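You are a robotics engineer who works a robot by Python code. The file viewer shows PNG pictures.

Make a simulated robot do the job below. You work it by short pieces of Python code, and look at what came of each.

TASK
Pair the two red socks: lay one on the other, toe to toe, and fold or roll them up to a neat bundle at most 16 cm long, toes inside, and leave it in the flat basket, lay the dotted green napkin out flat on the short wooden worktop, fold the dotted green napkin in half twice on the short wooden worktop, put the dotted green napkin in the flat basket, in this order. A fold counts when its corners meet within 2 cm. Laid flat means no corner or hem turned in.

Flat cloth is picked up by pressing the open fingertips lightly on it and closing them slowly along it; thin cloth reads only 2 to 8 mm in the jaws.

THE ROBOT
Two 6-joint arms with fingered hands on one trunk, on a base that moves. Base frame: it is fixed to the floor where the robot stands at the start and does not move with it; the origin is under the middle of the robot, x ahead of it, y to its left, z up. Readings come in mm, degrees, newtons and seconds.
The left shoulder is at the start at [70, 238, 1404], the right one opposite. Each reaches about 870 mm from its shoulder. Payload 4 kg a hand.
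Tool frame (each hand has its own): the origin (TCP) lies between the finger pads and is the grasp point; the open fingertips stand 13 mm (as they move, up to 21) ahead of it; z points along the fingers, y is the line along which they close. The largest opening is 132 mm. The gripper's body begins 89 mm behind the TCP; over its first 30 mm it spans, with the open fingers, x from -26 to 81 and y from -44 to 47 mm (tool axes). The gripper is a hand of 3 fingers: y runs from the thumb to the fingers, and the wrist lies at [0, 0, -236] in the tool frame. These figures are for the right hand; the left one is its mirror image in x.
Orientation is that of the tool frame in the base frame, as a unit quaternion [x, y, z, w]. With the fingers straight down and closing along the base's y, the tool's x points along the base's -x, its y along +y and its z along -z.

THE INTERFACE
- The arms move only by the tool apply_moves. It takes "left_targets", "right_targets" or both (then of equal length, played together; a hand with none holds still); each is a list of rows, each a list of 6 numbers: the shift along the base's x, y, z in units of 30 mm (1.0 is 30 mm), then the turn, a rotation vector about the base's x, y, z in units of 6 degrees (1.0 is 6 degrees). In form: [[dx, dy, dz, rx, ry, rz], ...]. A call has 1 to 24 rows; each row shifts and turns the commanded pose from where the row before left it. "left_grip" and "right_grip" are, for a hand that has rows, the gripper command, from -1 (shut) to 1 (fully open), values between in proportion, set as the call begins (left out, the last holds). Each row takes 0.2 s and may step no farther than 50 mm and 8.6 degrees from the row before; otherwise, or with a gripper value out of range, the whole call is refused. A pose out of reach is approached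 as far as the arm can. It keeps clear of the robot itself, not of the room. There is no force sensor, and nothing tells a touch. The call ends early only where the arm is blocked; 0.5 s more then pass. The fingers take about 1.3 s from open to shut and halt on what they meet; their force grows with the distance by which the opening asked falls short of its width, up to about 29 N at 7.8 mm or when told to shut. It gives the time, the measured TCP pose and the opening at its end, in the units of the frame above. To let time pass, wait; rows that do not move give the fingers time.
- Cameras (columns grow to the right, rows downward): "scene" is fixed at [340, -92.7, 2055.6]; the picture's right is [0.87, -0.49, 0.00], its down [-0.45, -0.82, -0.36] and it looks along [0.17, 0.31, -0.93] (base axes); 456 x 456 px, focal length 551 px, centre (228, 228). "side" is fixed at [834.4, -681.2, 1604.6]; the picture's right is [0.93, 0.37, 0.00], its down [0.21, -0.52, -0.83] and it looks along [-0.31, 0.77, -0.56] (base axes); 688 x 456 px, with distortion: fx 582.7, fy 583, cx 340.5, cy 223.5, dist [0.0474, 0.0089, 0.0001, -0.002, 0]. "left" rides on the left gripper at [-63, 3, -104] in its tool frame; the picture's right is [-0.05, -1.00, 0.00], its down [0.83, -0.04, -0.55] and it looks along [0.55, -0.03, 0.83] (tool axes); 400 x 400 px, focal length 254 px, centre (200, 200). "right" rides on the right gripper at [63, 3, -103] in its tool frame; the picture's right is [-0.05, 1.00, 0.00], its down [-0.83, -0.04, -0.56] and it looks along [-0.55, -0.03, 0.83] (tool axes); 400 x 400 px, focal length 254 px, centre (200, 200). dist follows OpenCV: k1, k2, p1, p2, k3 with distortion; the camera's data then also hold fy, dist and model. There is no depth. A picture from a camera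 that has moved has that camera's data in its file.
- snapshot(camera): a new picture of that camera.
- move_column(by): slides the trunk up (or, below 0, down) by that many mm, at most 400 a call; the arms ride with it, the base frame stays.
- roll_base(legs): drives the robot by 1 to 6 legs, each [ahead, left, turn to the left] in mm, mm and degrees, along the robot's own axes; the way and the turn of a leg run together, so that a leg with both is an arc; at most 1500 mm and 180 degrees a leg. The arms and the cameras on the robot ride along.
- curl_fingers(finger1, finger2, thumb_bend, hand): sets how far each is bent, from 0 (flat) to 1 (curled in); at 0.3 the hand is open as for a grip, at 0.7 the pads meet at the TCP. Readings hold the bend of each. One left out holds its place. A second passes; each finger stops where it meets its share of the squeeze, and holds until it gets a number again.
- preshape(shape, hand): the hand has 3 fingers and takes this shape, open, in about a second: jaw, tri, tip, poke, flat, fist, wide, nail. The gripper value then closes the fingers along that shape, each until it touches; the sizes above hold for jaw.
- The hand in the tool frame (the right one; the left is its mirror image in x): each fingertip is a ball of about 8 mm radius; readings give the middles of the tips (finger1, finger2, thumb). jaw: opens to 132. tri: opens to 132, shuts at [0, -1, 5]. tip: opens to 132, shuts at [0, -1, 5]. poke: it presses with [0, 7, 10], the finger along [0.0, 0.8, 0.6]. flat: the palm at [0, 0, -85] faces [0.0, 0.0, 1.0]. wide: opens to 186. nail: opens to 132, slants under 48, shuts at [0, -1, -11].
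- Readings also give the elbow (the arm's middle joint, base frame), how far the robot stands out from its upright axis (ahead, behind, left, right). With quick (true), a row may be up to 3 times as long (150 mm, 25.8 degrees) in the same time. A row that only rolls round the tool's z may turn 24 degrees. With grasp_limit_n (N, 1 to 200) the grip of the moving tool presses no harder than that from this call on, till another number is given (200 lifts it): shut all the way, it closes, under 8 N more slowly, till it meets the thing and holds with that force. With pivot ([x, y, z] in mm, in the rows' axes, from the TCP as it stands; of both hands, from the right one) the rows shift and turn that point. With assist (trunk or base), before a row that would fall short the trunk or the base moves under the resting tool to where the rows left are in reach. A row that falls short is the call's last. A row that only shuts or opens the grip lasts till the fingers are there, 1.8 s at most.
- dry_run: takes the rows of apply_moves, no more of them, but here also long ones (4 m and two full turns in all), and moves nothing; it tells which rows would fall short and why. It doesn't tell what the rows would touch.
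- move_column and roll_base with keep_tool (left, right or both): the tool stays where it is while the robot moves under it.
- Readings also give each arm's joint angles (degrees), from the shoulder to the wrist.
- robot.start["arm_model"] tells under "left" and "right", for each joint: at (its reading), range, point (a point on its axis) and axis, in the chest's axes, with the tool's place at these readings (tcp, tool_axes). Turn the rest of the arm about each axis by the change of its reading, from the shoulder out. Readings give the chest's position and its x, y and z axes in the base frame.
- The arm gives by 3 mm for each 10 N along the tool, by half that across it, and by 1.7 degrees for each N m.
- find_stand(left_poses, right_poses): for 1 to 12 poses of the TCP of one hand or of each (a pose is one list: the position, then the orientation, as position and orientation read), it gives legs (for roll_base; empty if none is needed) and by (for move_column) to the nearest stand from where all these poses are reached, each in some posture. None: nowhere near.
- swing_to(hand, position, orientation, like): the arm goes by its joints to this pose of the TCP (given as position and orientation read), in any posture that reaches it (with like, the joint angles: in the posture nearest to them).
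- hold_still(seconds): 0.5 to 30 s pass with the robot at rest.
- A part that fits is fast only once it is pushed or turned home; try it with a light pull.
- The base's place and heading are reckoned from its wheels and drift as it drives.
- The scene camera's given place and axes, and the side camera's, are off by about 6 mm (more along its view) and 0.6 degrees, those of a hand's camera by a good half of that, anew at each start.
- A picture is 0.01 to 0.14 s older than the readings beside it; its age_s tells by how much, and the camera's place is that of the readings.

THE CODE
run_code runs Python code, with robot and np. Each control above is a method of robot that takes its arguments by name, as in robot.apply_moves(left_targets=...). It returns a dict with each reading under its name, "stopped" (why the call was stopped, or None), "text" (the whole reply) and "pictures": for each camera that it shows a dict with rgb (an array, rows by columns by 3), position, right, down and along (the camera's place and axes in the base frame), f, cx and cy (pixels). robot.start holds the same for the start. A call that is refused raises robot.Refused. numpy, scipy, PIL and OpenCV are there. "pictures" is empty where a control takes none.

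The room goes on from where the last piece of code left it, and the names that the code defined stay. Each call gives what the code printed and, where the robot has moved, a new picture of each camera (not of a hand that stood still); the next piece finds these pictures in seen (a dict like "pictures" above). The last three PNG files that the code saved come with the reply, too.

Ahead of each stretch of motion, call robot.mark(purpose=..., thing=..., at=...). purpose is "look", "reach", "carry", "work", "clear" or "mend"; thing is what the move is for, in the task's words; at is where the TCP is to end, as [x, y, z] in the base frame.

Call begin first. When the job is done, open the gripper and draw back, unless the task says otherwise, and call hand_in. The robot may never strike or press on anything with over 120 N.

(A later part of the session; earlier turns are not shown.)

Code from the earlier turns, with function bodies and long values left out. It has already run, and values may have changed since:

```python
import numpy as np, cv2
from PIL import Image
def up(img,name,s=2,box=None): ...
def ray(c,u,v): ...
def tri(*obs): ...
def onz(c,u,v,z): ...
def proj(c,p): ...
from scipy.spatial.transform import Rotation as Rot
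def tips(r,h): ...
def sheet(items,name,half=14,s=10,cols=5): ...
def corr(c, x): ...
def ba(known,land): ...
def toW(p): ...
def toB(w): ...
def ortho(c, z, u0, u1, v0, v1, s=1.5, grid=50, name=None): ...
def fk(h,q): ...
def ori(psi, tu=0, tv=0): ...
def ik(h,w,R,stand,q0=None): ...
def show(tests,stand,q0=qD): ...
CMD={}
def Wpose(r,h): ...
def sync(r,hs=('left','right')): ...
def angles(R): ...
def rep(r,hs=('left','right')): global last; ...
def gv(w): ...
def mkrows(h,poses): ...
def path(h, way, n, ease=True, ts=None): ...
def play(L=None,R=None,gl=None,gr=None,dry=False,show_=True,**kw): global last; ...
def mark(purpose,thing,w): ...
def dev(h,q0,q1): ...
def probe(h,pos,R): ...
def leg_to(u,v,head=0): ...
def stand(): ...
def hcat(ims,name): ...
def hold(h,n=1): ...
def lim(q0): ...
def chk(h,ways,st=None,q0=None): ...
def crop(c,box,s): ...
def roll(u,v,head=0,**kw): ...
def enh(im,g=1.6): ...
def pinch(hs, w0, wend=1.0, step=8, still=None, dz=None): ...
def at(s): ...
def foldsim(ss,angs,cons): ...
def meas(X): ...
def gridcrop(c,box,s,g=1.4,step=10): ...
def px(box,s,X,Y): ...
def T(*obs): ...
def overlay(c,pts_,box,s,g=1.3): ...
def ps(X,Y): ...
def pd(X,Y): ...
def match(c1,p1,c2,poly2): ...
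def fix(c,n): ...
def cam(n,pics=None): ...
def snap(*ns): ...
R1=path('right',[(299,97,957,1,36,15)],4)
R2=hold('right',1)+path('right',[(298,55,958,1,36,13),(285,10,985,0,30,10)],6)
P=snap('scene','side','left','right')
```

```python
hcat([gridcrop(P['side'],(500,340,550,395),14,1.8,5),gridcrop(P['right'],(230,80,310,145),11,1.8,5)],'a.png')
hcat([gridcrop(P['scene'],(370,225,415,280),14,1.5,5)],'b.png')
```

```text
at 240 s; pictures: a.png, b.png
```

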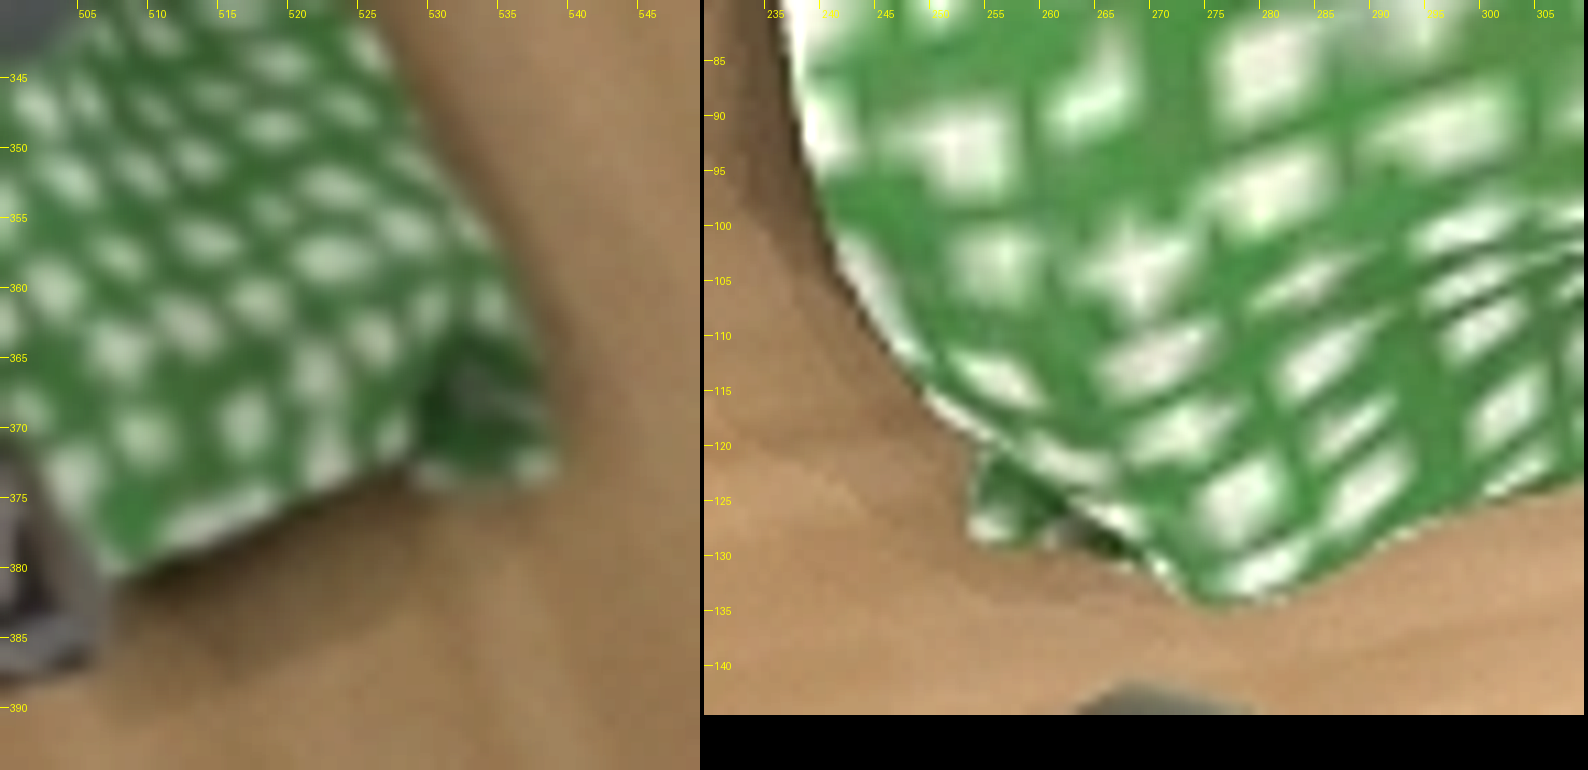

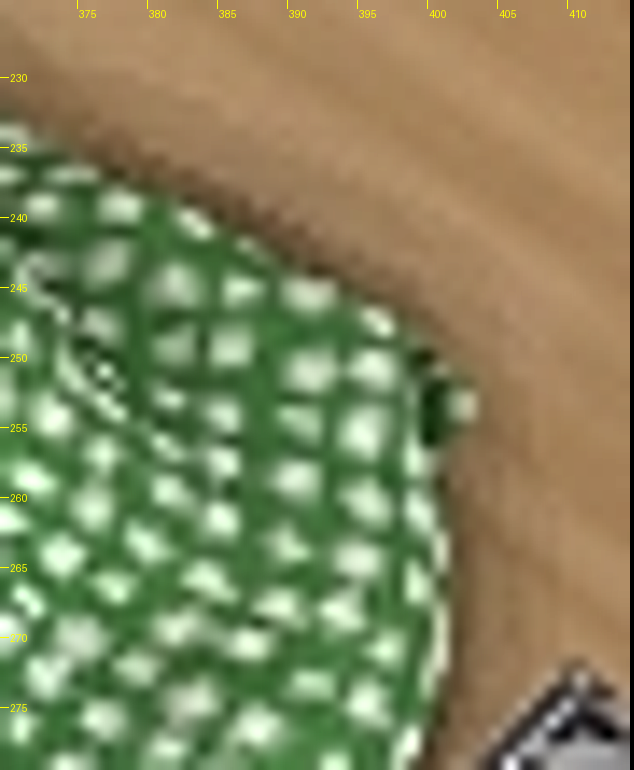

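```python
S,Rr,C=P['side'],P['right'],P['scene']
print('tip',T((S,539,373),(Rr,253.5,129)),T((S,539,373),(C,403.5,253)))
print('arch top',T((S,531,363),(Rr,274,134)),T((S,531,363),(C,399,249)))
def epi(c1,p1,c2,pts):
    out=[]
    for p in pts:
        w,e=T((c1,*p1),(c2,*p));out.append((e[0]+e[1],p,w))
    return min(out,key=lambda x:x[0])
hemR=np.array([(236,60),(236.5,80),(238,92),(240,100),(243,107),(247,113),(251,118),(256,121),(262,125),(268,129),(274,134)],float)
hem=[tuple(a+(b-a)*t) for a,b in zip(hemR[:-1],hemR[1:]) for t in np.linspace(0,1,8)]
for p in[(508,380.5),(515,377),(522,374),(528,371),(529.5,366)]: print(p,epi(S,p,Rr,hem))
for p in[(528,374),(539,373),(345,383),(480,386)]: print(p,toW(onz(S,*p,874)))
print(toW(onz(Rr,253.5,129,874)),toW(onz(C,403.5,253,874)))
print('s2',toW(onz(S,334.5,235,870)))
```

```text
tip (array([386.3,  91.5, 874.6]), [1.2, 1.2]) (array([385.8,  89.4, 875.3]), [0.5, 0.5])
arch top (array([373. , 100.9, 892.1]), [5.1, 5.1]) (array([377.7, 102.5, 885.3]), [4.2, 4.2])
(508, 380.5) (0.4, (np.float64(238.0), np.float64(92.0)), array([331.9,  66.8, 878.5]))
(515, 377) (0.4, (np.float64(242.14285714285714), np.float64(105.0)), array([342.9,  70.9, 882.8]))
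(522, 374) (0.4, (np.float64(247.57142857142858), np.float64(113.71428571428571)), array([355.2,  78.3, 882.4]))
(528, 371) (0.2, (np.float64(253.85714285714286), np.float64(119.71428571428571)), array([366.7,  87.2, 880.5]))
(529.5, 366) (0.2, (np.float64(261.14285714285717), np.float64(124.42857142857143)), array([369.6,  93.7, 885.2]))
(528, 374) [367.8  87.  874. ]
(539, 373) [385.8  90.4 874. ]
(345, 383) [ 73.9  48.1 874. ]
(480, 386) [287.5  56.7 874. ]
[388.4  93.  874. ] [387.   89.4 874. ]
s2 [ 25.5 460.3 870. ]
at 240 s; pictures: none, as the robot has not moved
```

```python
chk('left',[(398,399,897,-77,22,-8),(440,405,899,-77,24,-8),(300,395,970,-80,18,-12),(105,378,930,-85,12,-15),(45,380,890,-85,12,-15)])
chk('right',[(112,75,930,-85,12,10),(50,73,890,-85,12,10)])
mark('carry','dotted green napkin',(398,399,897))
L1=path('left',[(383,396,917,-77,21,-8),(398,399,897,-77,22,-8)],6)
r=play(L1,None,gl=0,grasp_limit_n=14)
mark('clear','dotted green napkin',(430,402,950))
L2=hold('left',1)+path('left',[(420,402,898,-77,23,-8),(442,405,902,-77,24,-8),(430,402,950,-77,22,-8)],7)
r=play(L2,None,gl=26,grasp_limit_n=200)
P=snap('scene','side')
ortho(P['scene'],873,-30,480,-30,480,1.6,name='a.png')
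print(r['left_fingertips'])
```

```text
left (398, 399, 897, -77, 22, -8) [ 35.  -5.   0.  59.   3. -72.  15.] err 0.0 roll margin 8.7 elbow [  -7.  448. 1121.]
  left (440, 405, 899, -77, 24, -8) [ 44.  -4.   0.  43.   4. -63.  14.] err 0.0 roll margin 12.6 elbow [  31.  455. 1158.]
  left (300, 395, 970, -80, 18, -12) [ 21.  -6.   0.  94.   6. -97.  13.] err 0.0 roll margin 3.4 elbow [ -70.  444. 1079.]
  left (105, 378, 930, -85, 12, -15) [ -11.  -14.    0.  125.    2. -103.    2.] err 0.0 roll margin -5.0 elbow [-242.  401. 1054.]
  left (45, 380, 890, -85, 12, -15) [-24. -15.   0. 128.   3. -93.  -2.] err 0.0 roll margin -5.7 elbow [-315.  397. 1070.]
  right (112, 75, 930, -85, 12, 10) [  -9.  -11.    0.  125.   -0. -104.   -8.] err 0.0 roll margin -2.0 elbow [-233.   64. 1050.]
  right (50, 73, 890, -85, 12, 10) [-23. -12.   0. 129.   0. -94. -11.] err 0.0 roll margin -2.6 elbow [-309.   67. 1064.]
t 241.9 stopped None chest [-274.6  236.2 1364.5]
  left [396.4 398.8 898. ] [-77.1  22.1  -8.2] err [-1.6 -0.2  1. ] w 0.0 q [33, -6, 0, 62, 3, -73, 14] bend [0.7, 0.72, 0.7]
     tips [[407.4, 387.2, 896.4], [398.4, 410.3, 892.2], [396.2, 397.3, 893.8]]
t 245.2 stopped None chest [-274.4  236.1 1364.4]
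  left [430.2 403.6 952.5] [-76.8  22.5  -8. ] err [0.2 1.6 2.5] w 26.7 q [41, -6, 0, 59, 3, -77, 15] bend [0.62, 0.62, 0.62]
     tips [[452.9, 396.8, 957.6], [448.2, 419.9, 953.1], [411.2, 397.7, 940.8]]
[[-11.9, 20.6, 4.9], [12.1, 20.7, 4.1], [0.4, -22.7, 4.3]]
at 245 s; pictures: scene, left, side, a.png
```

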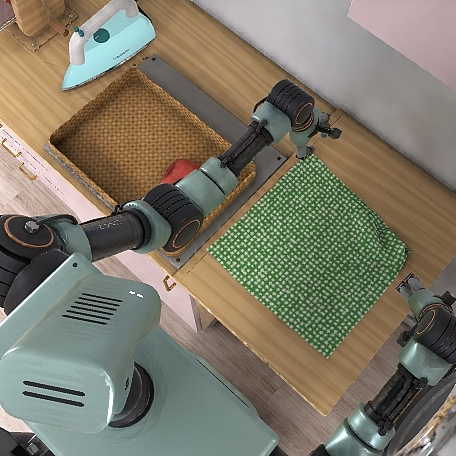

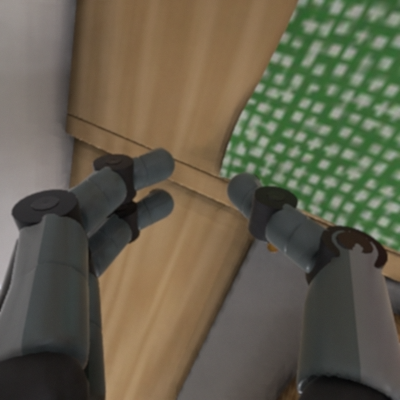

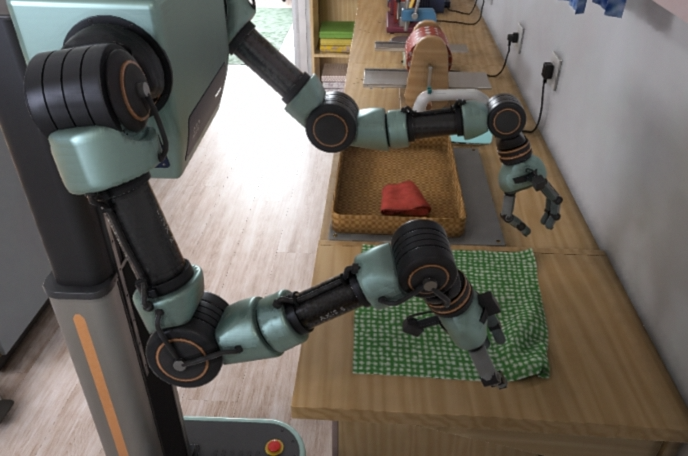

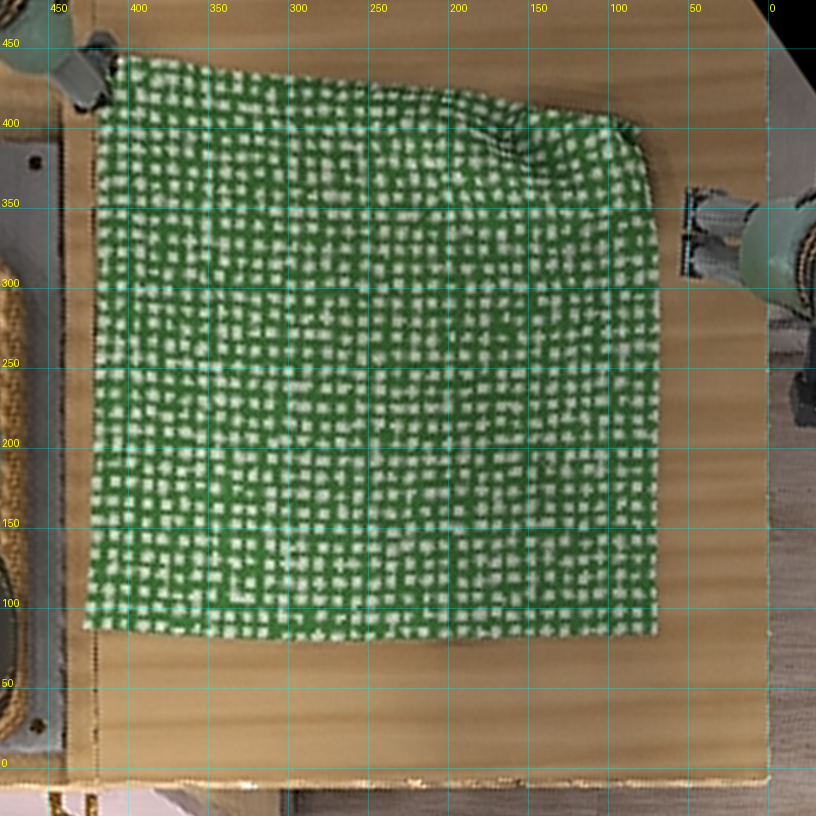

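```python
def tcpfor(p,off,psi,tu,tv):
    q=np.array(p,float)-ori(psi,tu,tv).apply(off);return (*[float(x) for x in q.round(1)],psi,tu,tv)
TH26=[0,-22.7,4.3]
l0=tcpfor((112,398,885),TH26,-88,15,-20);r0=tcpfor((108,100,885),TH26,-88,15,21)
l1=tcpfor((45,377,881),TH26,-88,15,-23);r1=tcpfor((40,77,881),TH26,-88,15,17)
chk('left',[(280,402,965,-82,20,-15),l0,l1]);chk('right',[(200,70,960,-45,22,18),r0,r1])
La=path('left',[(280,402,962,-82,20,-15),(l0[0]+8,l0[1],922,-88,16,-20),l0],17)
Ra=path('right',[(205,65,965,-40,24,17),(r0[0]+8,r0[1]-2,922,-85,16,21),r0],17)
t=play(La,Ra,dry=True)
```

```text
left (280, 402, 965, -82, 20, -15) [ 16.  -3.   0. 100.  12. -96.  12.] err 0.0 roll margin 5.8 elbow [ -96.  460. 1066.]
  left (132.9, 401.2, 894.4, -88, 15, -20) [-10.   1.   0. 117.  21. -91.   6.] err 0.0 roll margin 9.8 elbow [-237.  483. 1044.]
  left (65.9, 380.6, 890.2, -88, 15, -23) [-22.  -2.   0. 125.  21. -88.   3.] err 0.0 roll margin 6.8 elbow [-308.  466. 1057.]
  right (200, 70, 960, -45, 22, 18) [  1.   1.   0. 117.  19. -95. -39.] err 0.0 roll margin 10.1 elbow [-179.   -4. 1045.]
  right (128.8, 98.1, 894.9, -88, 15, 21) [-10.  -3.   0. 117.  18. -92.  -0.] err 0.0 roll margin 5.7 elbow [-241.   21. 1045.]
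  right (60.8, 75.6, 891.0, -88, 15, 17) [-23.  -2.   0. 128.  15. -90.  -1.] err 0.0 roll margin 7.3 elbow [-312.   12. 1058.]
every row is in reach
left fingertips at the last pose, as now bent (base frame): [[575.0, 264.0, 900.0], [568.0, 285.0, 891.0], [532.0, 259.0, 886.0]]
right fingertips at the last pose, as now bent (base frame): [[665.0, -1.0, 902.0], [673.0, -22.0, 894.0], [608.0, -30.0, 882.0]]
at 245 s; pictures: scene, side
```

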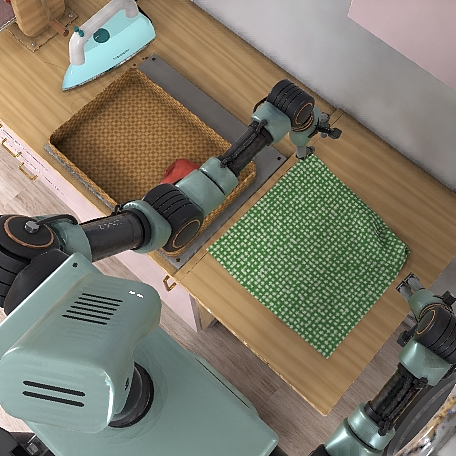

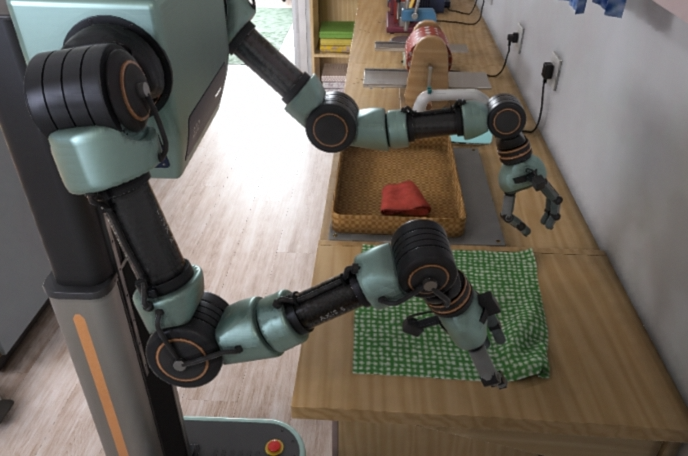

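```python
l0=tcpfor((112,398,884.5),TH26,-88,15,-17);r0=tcpfor((108,100,884.5),TH26,-88,15,19)
La=path('left',[(280,402,962,-82,20,-14),(l0[0]+8,l0[1],922,-88,16,-17),l0],17)
Ra=path('right',[(205,65,965,-40,24,15),(r0[0]+8,r0[1]-2,922,-85,16,19),r0],17)
t=play(La,Ra,dry=True)
if 'every row' in t['text']:
    mark('reach','dotted green napkin',r0)
    r=play(La,Ra,gl=26,gr=26)
```

```text
every row is in reach
left fingertips at the last pose, as now bent (base frame): [[575.0, 263.0, 899.0], [568.0, 285.0, 891.0], [533.0, 259.0, 885.0]]
right fingertips at the last pose, as now bent (base frame): [[665.0, 0.0, 901.0], [673.0, -22.0, 894.0], [608.0, -30.0, 882.0]]
t 249.1 stopped None chest [-276.   237.4 1365.3]
  left [132.3 402.4 895.3] [-87.8  15.3 -17.4] err [-0.6  1.5  1.3] w 26.7 q [-10, -3, 0, 118, 15, -93, 3] bend [0.62, 0.62, 0.62]
     tips [[153.4, 391.2, 899.5], [153.4, 414.3, 893.0], [111.5, 399.8, 885.6]]
  right [126.   98.7 895.6] [-88.3  14.9  18.8] err [-2.8  0.3  1.2] w 26.0 q [-13, -6, 0, 120, 13, -92, -1] bend [0.62, 0.62, 0.62]
     tips [[146.4, 111.5, 899.8], [148.4, 88.0, 893.0], [105.3, 100.5, 886.5]]
at 249 s; pictures: scene, right, left, side
```

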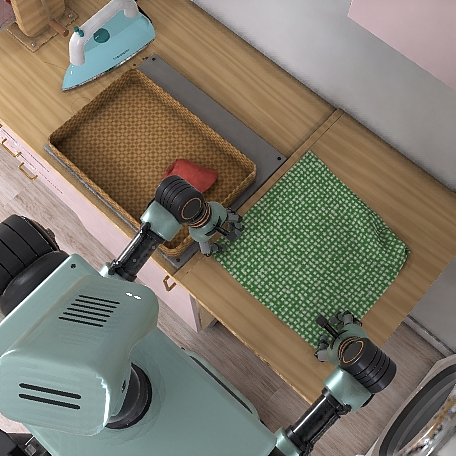

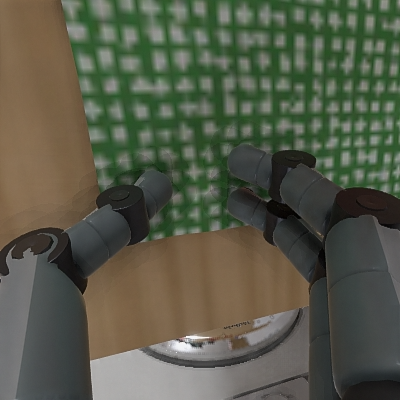

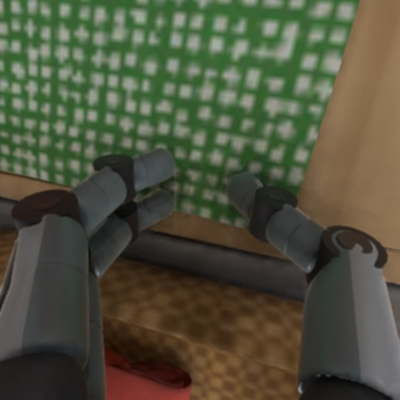

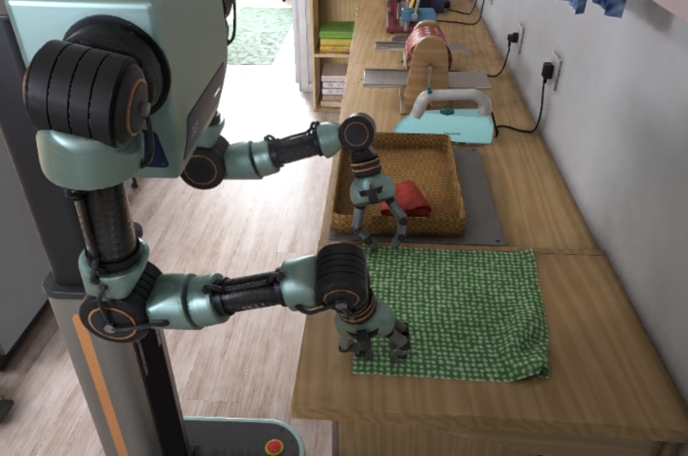

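```python
def shift(h,d,da=(0,0,0)):
    p,R=CMD[h];a=angles(R)+np.array(da);return (*[float(x) for x in p+np.array(d)],*[float(x) for x in a])
mark('work','dotted green napkin',shift('right',(-43,-4,-5.5)))
r=play(path('left',[shift('left',(0,0,-4.8))],2),path('right',[shift('right',(1,0,-5.5))],2))
r=play(path('left',[shift('left',(-45,-3,0))],6),path('right',[shift('right',(-45,-4,0))],6))
P=snap('scene','side')
ortho(P['scene'],873,-30,480,-30,480,1.6,name='a.png')
```

```text
t 250.0 stopped None chest [-278.6  237.2 1364.6]
  left [129.6 402.6 891.9] [-87.7  15.4 -17.3] err [-3.3  1.7  2.7] w 26.7 q [-11, -2, 0, 118, 15, -92, 3] bend [0.62, 0.62, 0.62]
     tips [[150.7, 391.4, 896.1], [150.7, 414.5, 889.6], [110.4, 400.2, 883.5]]
  right [126.1 100.4 890.9] [-88.3  14.9  18.8] err [-3.7  2.   2. ] w 26.2 q [-12, -6, 0, 119, 13, -92, -1] bend [0.62, 0.62, 0.62]
     tips [[146.5, 113.1, 895.1], [148.5, 89.6, 888.3], [106.4, 101.9, 882.9]]
t 251.7 stopped None chest [-276.8  237.8 1363.8]
  left [ 87.3 398.7 892.8] [-87.9  15.5 -17.3] err [-0.6  0.8  3.6] w 26.4 q [-19, -4, 0, 125, 14, -91, 2] bend [0.62, 0.62, 0.62]
     tips [[108.4, 387.4, 897.1], [108.4, 410.5, 890.6], [68.2, 396.4, 884.3]]
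  right [ 84.4  96.3 892.6] [-88.2  15.2  18.7] err [-0.4  1.9  3.7] w 25.2 q [-21, -6, 0, 126, 14, -90, -2] bend [0.62, 0.62, 0.62]
     tips [[104.7, 109.0, 896.9], [106.8, 85.5, 890.2], [64.4, 97.5, 883.6]]
at 252 s; pictures: scene, right, left, side, a.png
```

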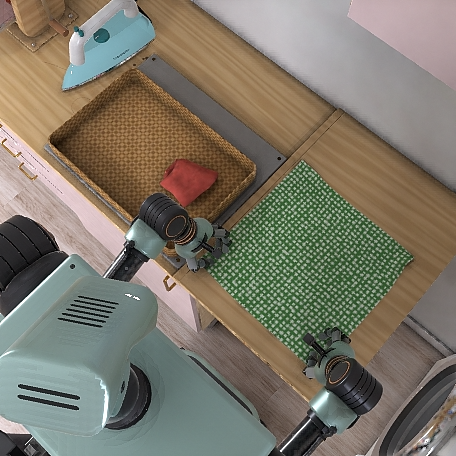

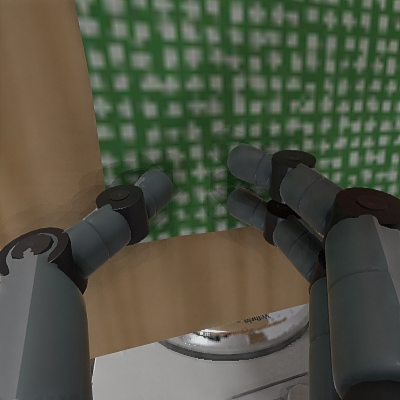

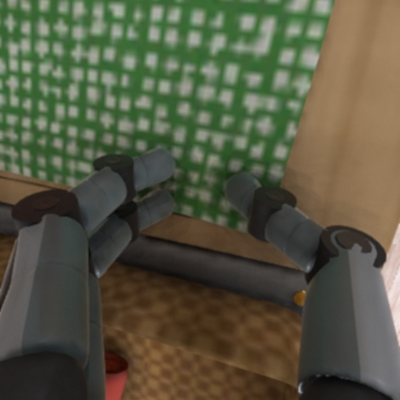

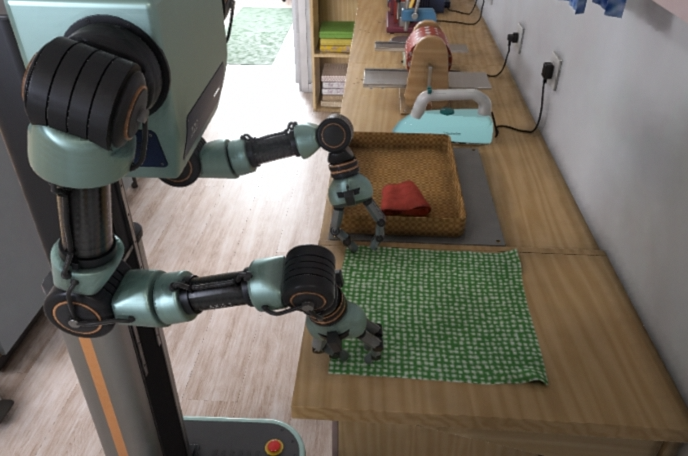

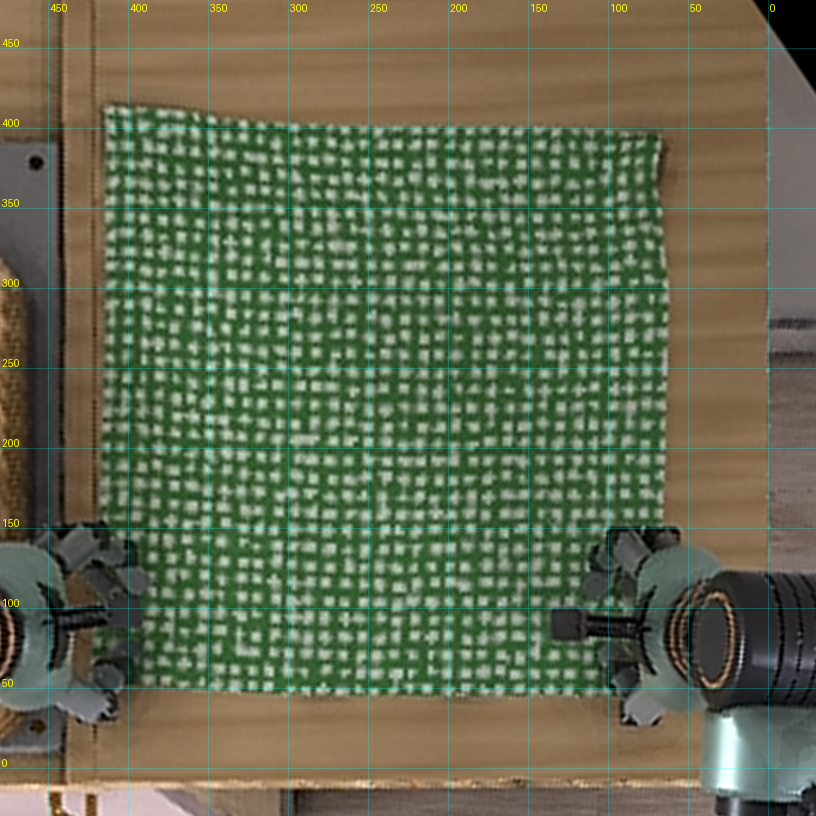

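```python
mark('work','dotted green napkin',shift('right',(-20,-17,0)))
r=play(path('left',[shift('left',(-28,-16,-0.3),(0,0,-2))],5),path('right',[shift('right',(-20,-17,0),(0,0,-2))],5))
mark('clear','dotted green napkin',shift('right',(25,-4,55)))
r=play(path('left',[shift('left',(0,0,14)),shift('left',(25,4,55),(0,2,0))],5),path('right',[shift('right',(0,0,14)),shift('right',(25,-4,55),(0,2,0))],5))
P=snap('scene','side','left','right')
ortho(P['scene'],873,-30,480,-30,480,1.6,name='a.png')
enh(crop(P['side'],(290,220,570,410),5),1.3).save('b.png')
```

```text
t 253.2 stopped None chest [-277.6  238.9 1365. ]
  left [ 58.2 384.7 894.5] [-87.8  15.6 -19. ] err [-1.7  2.8  5.6] w 25.1 q [-25, -8, 0, 128, 13, -89, -1] bend [0.62, 0.62, 0.63]
     tips [[79.3, 373.5, 899.2], [79.4, 396.5, 892.0], [38.2, 382.2, 885.6]]
  right [ 64.1  79.4 892.7] [-87.9  15.2  17.4] err [-0.7  2.   3.8] w 25.6 q [-24, -2, 0, 129, 15, -89, 0] bend [0.62, 0.62, 0.62]
     tips [[84.5, 92.3, 896.7], [86.6, 68.6, 890.5], [44.1, 80.3, 883.7]]
t 255.4 stopped None chest [-276.9  237.  1366.2]
  left [ 83.2 386.4 945.3] [-88.1  17.1 -19.2] err [-1.7  0.5  1.4] w 26.3 q [-19, -7, 0, 134, 14, -98, 2] bend [0.62, 0.62, 0.62]
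     tips [[104.2, 375.3, 950.6], [104.5, 398.2, 943.3], [63.2, 383.4, 935.1]]
  right [ 87.   71.9 943.1] [-87.7  16.7  17.1] err [-2.8 -1.5 -0.8] w 25.3 q [-19, 0, 0, 134, 17, -97, 4] bend [0.62, 0.62, 0.62]
     tips [[107.2, 84.7, 947.5], [109.5, 61.0, 941.6], [67.2, 72.8, 933.5]]
at 255 s; pictures: scene, right, left, side, a.png, b.png
```

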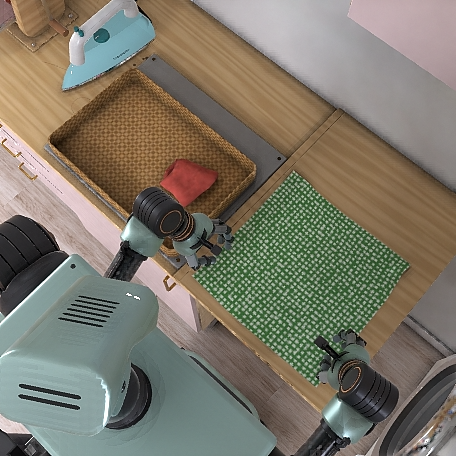

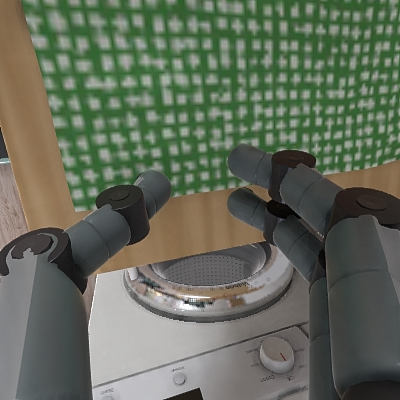

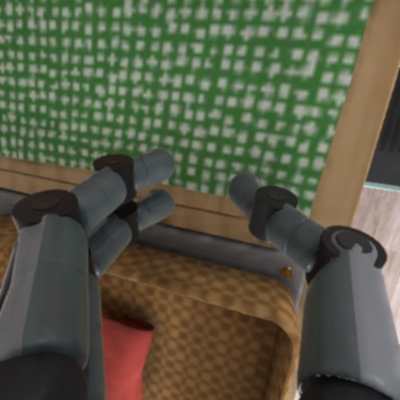

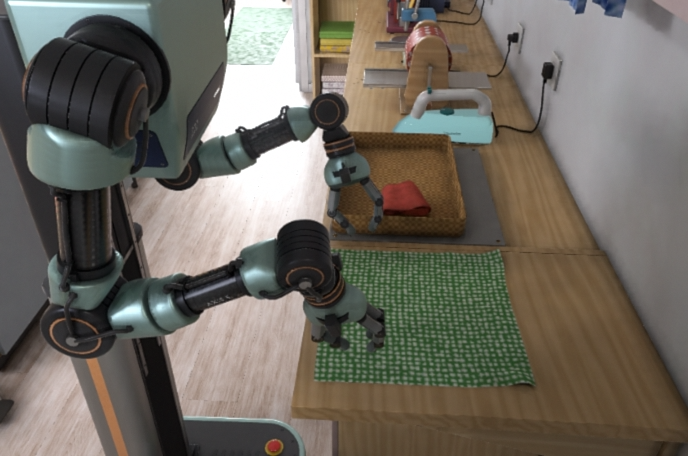

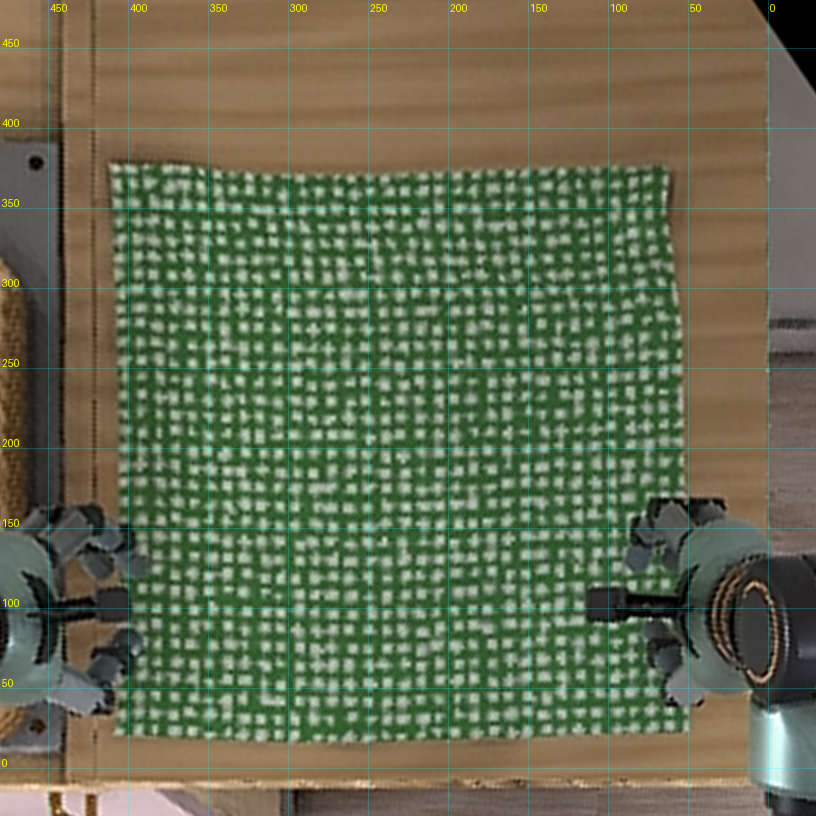

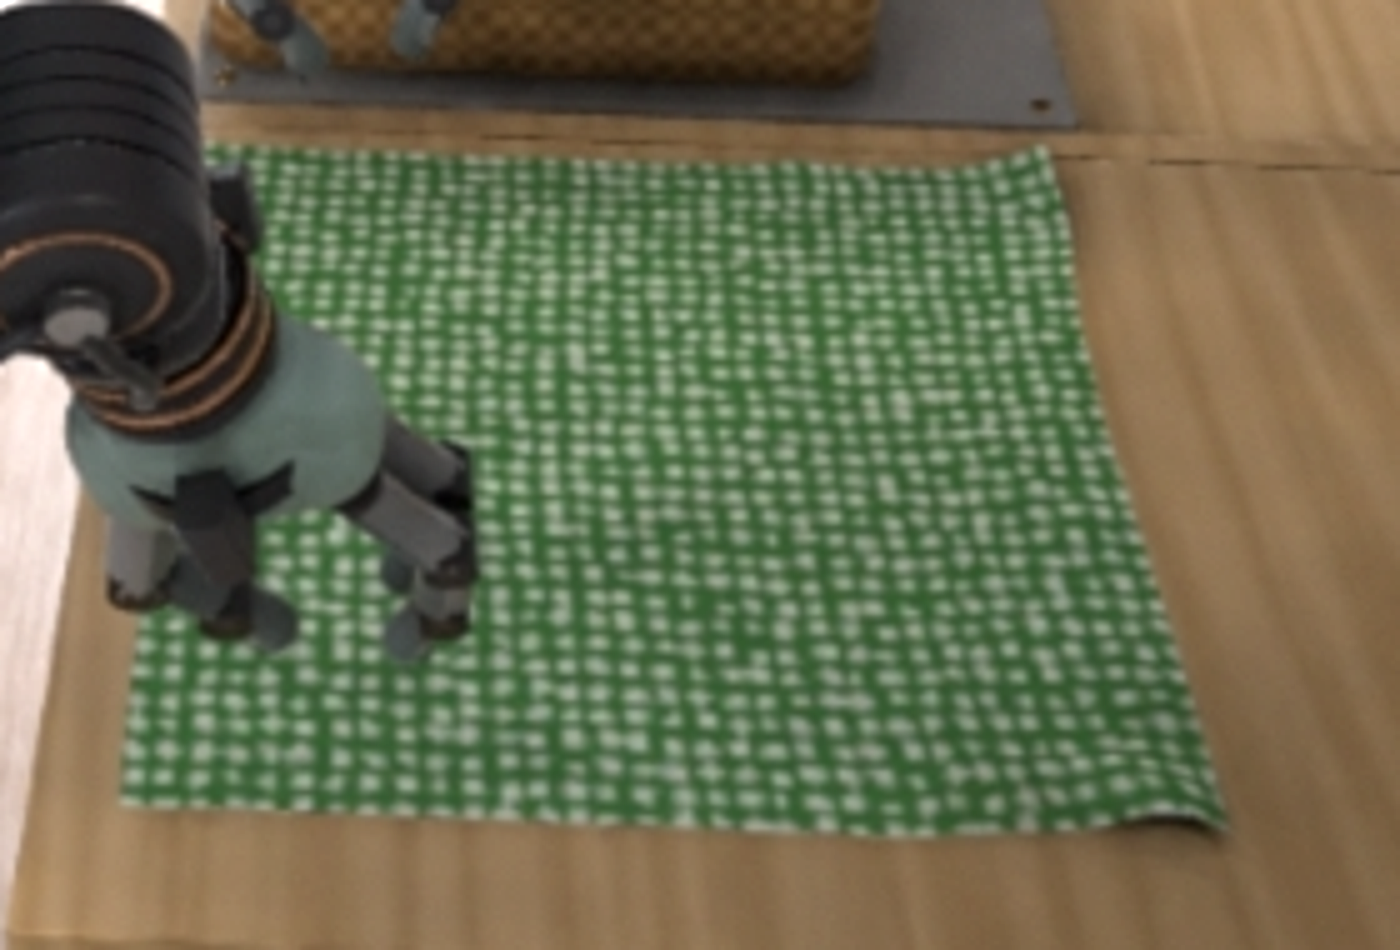

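```python
from scipy.optimize import minimize
def rel(p,R,st,phi):
    Z=Rot.from_euler('z',-phi,degrees=True);st=np.array(st,float)
    return Z.apply(np.array(p,float)-st)+st,Z*R
QL=[25,-8,0,75,0,-88,10];QR=[25,-8,0,75,0,-88,-10]
def ik2(h,p,R,st,phi,q0=None):
    p2,R2=rel(p,R,st,phi);q,e,el=ik(h,p2,R2,np.array(st,float),q0 if q0 is not None else (QL if h=='left' else QR))
    return q,e,Rot.from_euler('z',phi,degrees=True).apply(el-np.array(st))+np.array(st)
def orr(phi,psi_r,tf,tl):
    # orientation given in robot axes: tf lean forward, tl lean to the left
    return Rot.from_euler('z',phi,degrees=True)*ori(psi_r,tf,tl)
def mintilt(h,p,st,phi,tf):
    s=-1 if h=='left' else 1
    for t in range(0,46,2):
        q,e,el=ik2(h,p,orr(phi,-90,tf,s*t),st,phi)
        if e<.5 and q[1]-lim(q[0])>1 and q[3]>14: return t,q.round(0)
    return None,None
import time;t0=time.time()
for nm,(un,uf) in dict(near=(35,185),far=(212,362)).items():
  for phi,ur in ([(-30,-400),(-40,-340),(-45,-320)] if nm=='near' else [(-10,-300),(-15,-290),(-20,-300)]):
    best=[]
    for z in (1300,1366):
      for lat in (-20,10,40):
        um=(un+uf)/2;f=((um-ur)-(-lat)*np.sin(np.radians(-phi)))/np.cos(np.radians(phi))
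        vr=f*np.sin(np.radians(-phi))+lat*np.cos(np.radians(phi))
        a=mintilt('left',(uf,0,887),(ur,vr,z),phi,5);b=mintilt('right',(un,0,887),(ur,vr,z),phi,0)
        print(nm,phi,ur,z,lat,round(vr),a,b)
print(time.time()-t0)
```

```text
near -30 -400 1300 -20 271 (8, array([ 46., -16.,   0.,  50.,  -4., -91.,  11.])) (None, None)
near -30 -400 1300 10 306 (10, array([ 54., -17.,   0.,  36.,  -1., -84.,  13.])) (34, array([  23.,   -9.,    0.,   83.,   27., -103.,   10.]))
near -30 -400 1300 40 341 (26, array([ 63., -12.,   0.,  16.,  20., -71.,   5.])) (22, array([  27.,  -10.,    0.,   81.,   13., -106.,    9.]))
near -30 -400 1366 -20 271 (2, array([ 51., -16.,   0.,  30., -10., -77.,  14.])) (44, array([ 18.,  -7.,   0.,  74.,  37., -90.,   3.]))
near -30 -400 1366 10 306 (None, None) (32, array([ 22.,  -9.,   0.,  74.,  24., -94.,   5.]))
near -30 -400 1366 40 341 (None, None) (20, array([ 26., -10.,   0.,  72.,  11., -96.,   6.]))
near -40 -340 1300 -20 351 (10, array([ 42., -15.,   0.,  58.,  -2., -94.,   9.])) (42, array([  19.,   -8.,    0.,   85.,   35., -100.,   10.]))
near -40 -340 1300 10 391 (10, array([ 50., -16.,   0.,  42.,  -1., -87.,  12.])) (30, array([  25.,   -9.,    0.,   82.,   22., -104.,   10.]))
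near -40 -340 1300 40 430 (22, array([ 64., -13.,   0.,  16.,  16., -71.,   7.])) (16, array([  31.,  -12.,    0.,   76.,    6., -106.,    8.]))
near -40 -340 1366 -20 351 (6, array([ 43., -15.,   0.,  45.,  -6., -82.,  10.])) (40, array([ 18.,  -8.,   0.,  75.,  33., -92.,   4.]))
near -40 -340 1366 10 391 (10, array([ 57., -15.,   0.,  19.,   1., -69.,  12.])) (28, array([ 24.,  -9.,   0.,  73.,  20., -95.,   5.]))
near -40 -340 1366 40 430 (None, None) (14, array([ 29., -11.,   0.,  67.,   4., -96.,   6.]))
near -45 -320 1300 -20 402 (4, array([ 46., -16.,   0.,  51.,  -8., -92.,  10.])) (36, array([  24.,  -10.,    0.,   81.,   28., -101.,   10.]))
near -45 -320 1300 10 444 (4, array([ 61., -17.,   0.,  23.,  -5., -79.,  15.])) (22, array([  31.,  -12.,    0.,   75.,   12., -104.,    9.]))
near -45 -320 1300 40 487 (None, None) (8, array([  38.,  -13.,    0.,   65.,   -3., -103.,    8.]))
near -45 -320 1366 -20 402 (0, array([ 49., -16.,   0.,  33., -12., -79.,  13.])) (36, array([ 23.,  -8.,   0.,  71.,  28., -92.,   5.]))
near -45 -320 1366 10 444 (None, None) (20, array([ 30., -11.,   0.,  65.,  10., -93.,   6.]))
near -45 -320 1366 40 487 (None, None) (6, array([ 38., -13.,   0.,  54.,  -4., -92.,   8.]))
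far -10 -300 1300 -20 83 (8, array([ 57., -16.,   0.,  30.,  -2., -82.,  14.])) (None, None)
far -10 -300 1300 10 114 (14, array([ 63., -16.,   0.,  17.,   5., -73.,  13.])) (42, array([ 21.,  -8.,   0.,  82.,  35., -99.,  10.]))
far -10 -300 1300 40 144 (None, None) (32, array([  23.,   -9.,    0.,   84.,   24., -104.,   10.]))
far -10 -300 1366 -20 83 (None, None) (None, None)
far -10 -300 1366 10 114 (None, None) (40, array([ 21.,  -8.,   0.,  72.,  32., -91.,   4.]))
far -10 -300 1366 40 144 (None, None) (32, array([ 22.,  -8.,   0.,  74.,  25., -94.,   5.]))
far -15 -290 1300 -20 134 (6, array([ 56., -17.,   0.,  32.,  -4., -83.,  14.])) (None, None)
far -15 -290 1300 10 165 (12, array([ 65., -16.,   0.,  15.,   4., -73.,  14.])) (40, array([  22.,   -8.,    0.,   82.,   33., -100.,   10.]))
far -15 -290 1300 40 196 (None, None) (30, array([  24.,   -9.,    0.,   83.,   23., -105.,   10.]))
far -15 -290 1366 -20 134 (None, None) (None, None)
far -15 -290 1366 10 165 (None, None) (38, array([ 21.,  -8.,   0.,  72.,  30., -91.,   4.]))
far -15 -290 1366 40 196 (None, None) (28, array([ 23.,  -9.,   0.,  73.,  20., -95.,   5.]))
far -20 -300 1300 -20 192 (None, None) (42, array([ 26., -10.,   0.,  75.,  33., -97.,  10.]))
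far -20 -300 1300 10 224 (None, None) (30, array([  29.,  -11.,    0.,   75.,   20., -101.,   10.]))
far -20 -300 1300 40 256 (None, None) (20, array([  32.,  -12.,    0.,   74.,   10., -104.,    9.]))
far -20 -300 1366 -20 192 (None, None) (40, array([ 26., -10.,   0.,  64.,  31., -88.,   3.]))
far -20 -300 1366 10 224 (None, None) (28, array([ 28., -11.,   0.,  65.,  18., -91.,   6.]))
far -20 -300 1366 40 256 (None, None) (18, array([ 31., -12.,   0.,  64.,   8., -93.,   7.]))
44.5402352809906
at 255 s; pictures: none, as the robot has not moved
```

```python
chk('left',[(364,392,886,-90,1,-2),(200,392,1015,-90,22,-14),(55,390,900,-90,25,-17)])
chk('right',[(362,82,886,-90,1,2),(200,75,1015,-90,22,12),(55,70,900,-90,25,15)])
print('K3',toW(onz(P['left'],311,214,874)),'K2',toW(onz(P['right'],75,211,874)))
hcat([gridcrop(P['left'],(260,160,350,250),8),gridcrop(P['right'],(40,160,130,250),8)],'a.png')
La=path('left',[(230,390,950,-90,10,-11),(358,391,925,-90,3,-3)],12)
Ra=path('right',[(230,78,950,-90,10,10),(356,82,925,-90,3,3)],12)
t=play(La,Ra,dry=True)
if 'every row' in t['text']:
    mark('reach','dotted green napkin',(362,82,886))
    r=play(La,Ra,gl=30,gr=30)
    P0=P;P=snap('scene','side','left','right')
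    hcat([gridcrop(P['left'],(100,100,300,280),4),gridcrop(P['right'],(100,100,300,280),4)],'b.png')
    ortho(P['scene'],873,-30,480,-30,480,1.6,name='c.png')
```

```text
left (364, 392, 886, -90, 1, -2) [ 51.  -7.   0.  31.  -3. -82.   6.] err 0.0 roll margin 10.2 elbow [  53.  437. 1191.]
  left (200, 392, 1015, -90, 22, -14) [   6.  -10.    0.  123.    4. -107.    1.] err 0.0 roll margin -1.0 elbow [-153.  422. 1056.]
  left (55, 390, 900, -90, 25, -17) [-32.  -9.   0. 132.  12. -76.  -7.] err 0.0 roll margin -0.3 elbow [-358.  427. 1083.]
  right (362, 82, 886, -90, 1, 2) [ 50.  -7.   0.  34.  -2. -83.   5.] err 0.0 roll margin 10.7 elbow [  49.   41. 1186.]
  right (200, 75, 1015, -90, 22, 12) [   6.   -8.    0.  123.    4. -107.    1.] err 0.0 roll margin 0.9 elbow [-151.   48. 1054.]
  right (55, 70, 900, -90, 25, 15) [-32.  -4.   0. 132.  13. -76.  -3.] err 0.0 roll margin 5.5 elbow [-359.   22. 1080.]
K3 [ 17.9 406.3 874. ] K2 [ 17.4  47.4 874. ]
left hand would fall short: row 6 (row 6: the arm would meet the robot's body; short by 8.0 mm and 1.0 degrees; another posture of the arm reaches the last pose; with assist the robot looks for a place from which the rows are in reach)
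left fingertips at the last pose, as now bent (base frame): [[793.0, 321.0, 922.0], [785.0, 344.0, 921.0], [747.0, 319.0, 920.0]]
right fingertips at the last pose, as now bent (base frame): [[877.0, 49.0, 922.0], [884.0, 26.0, 921.0], [839.0, 24.0, 920.0]]
at 255 s; pictures: scene, side, a.png
```

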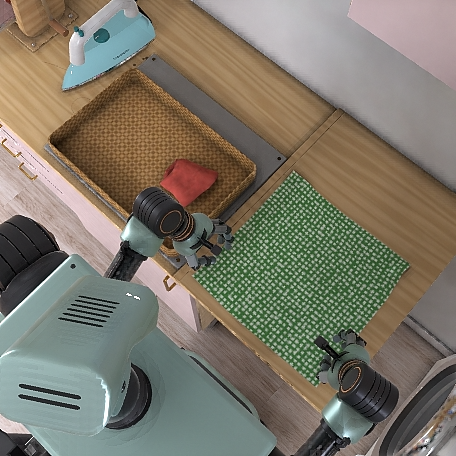

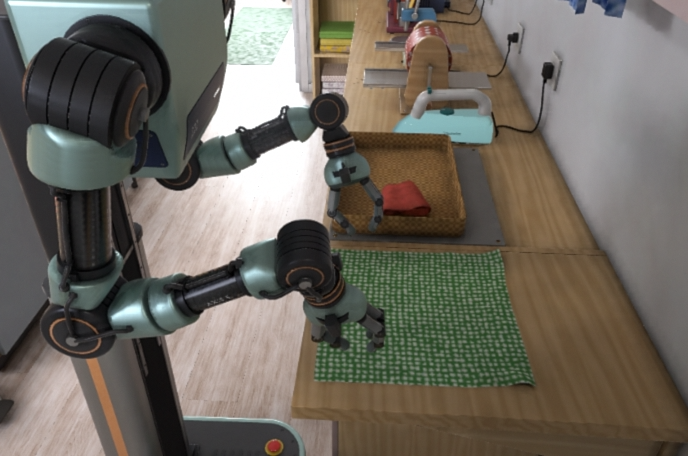

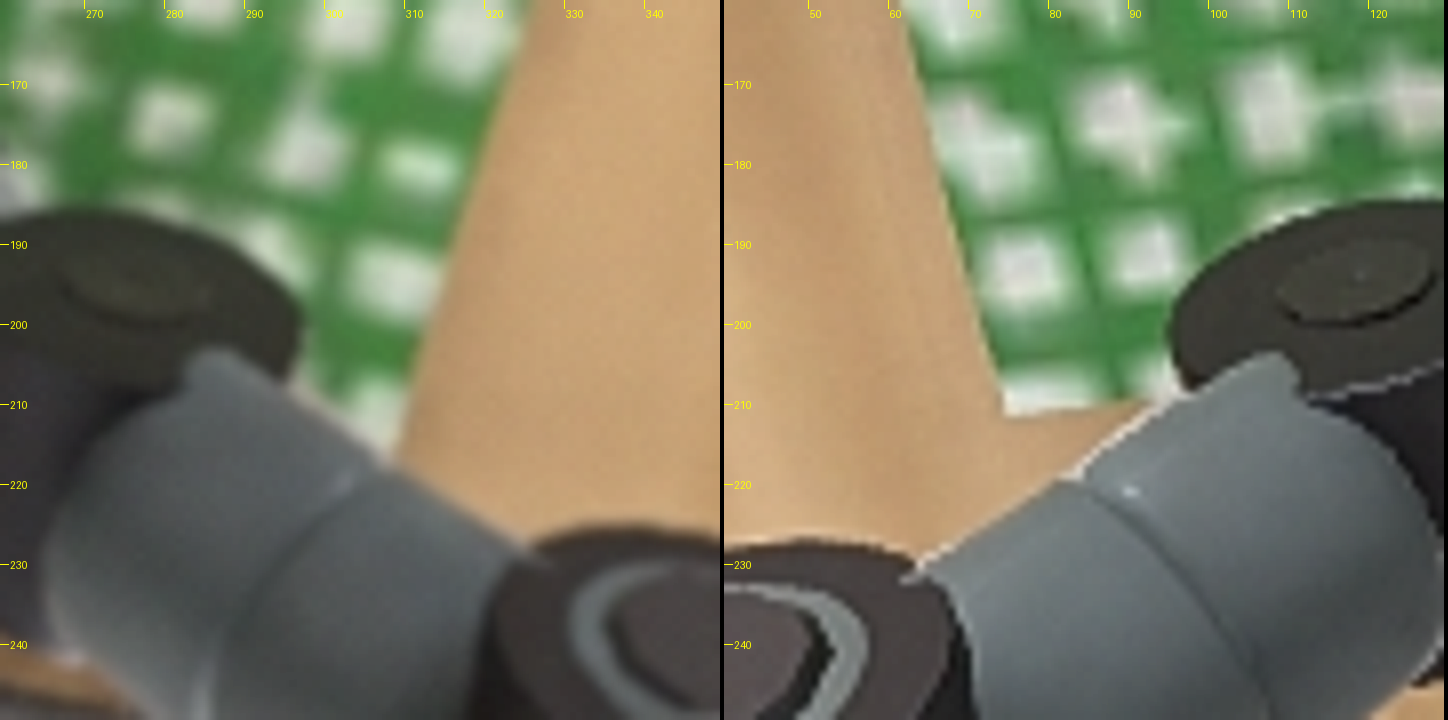

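```python
La=path('left',[(230,392,950,-90,11,-17),(358,391,925,-90,3,-4)],12)
Ra=path('right',[(230,78,950,-90,11,14),(356,82,925,-90,3,4)],12)
t=play(La,Ra,dry=True)
if 'every row' in t['text']:
    mark('reach','dotted green napkin',(362,82,886))
    r=play(La,Ra,gl=30,gr=30)
    P0=P;P=snap('scene','side','left','right')
    hcat([gridcrop(P['left'],(100,100,300,280),4),gridcrop(P['right'],(100,100,300,280),4)],'b.png')
    ortho(P['scene'],873,-30,480,-30,480,1.6,name='c.png')
```

```text
every row is in reach
left fingertips at the last pose, as now bent (base frame): [[793.0, 321.0, 922.0], [785.0, 344.0, 921.0], [747.0, 319.0, 920.0]]
right fingertips at the last pose, as now bent (base frame): [[877.0, 49.0, 922.0], [884.0, 26.0, 920.0], [839.0, 24.0, 920.0]]
t 258.4 stopped None chest [-273.5  237.9 1364.7]
  left [356.4 389.9 922.4] [-89.8   3.3  -4.4] err [-1.6 -1.1 -2.6] w 28.9 q [42, -8, 0, 55, -2, -94, 4] bend [0.61, 0.61, 0.62]
     tips [[380.2, 377.9, 919.2], [379.7, 401.5, 918.2], [333.0, 389.6, 916.9]]
  right [355.1  80.6 922.3] [-89.7   2.9   3.8] err [-0.9 -1.4 -2.7] w 29.1 q [40, -6, 0, 59, -1, -96, 4] bend [0.61, 0.61, 0.61]
     tips [[378.2, 93.6, 919.2], [378.3, 69.4, 917.3], [330.4, 80.5, 916.7]]
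at 258 s; pictures: scene, right, left, side, b.png, c.png
```

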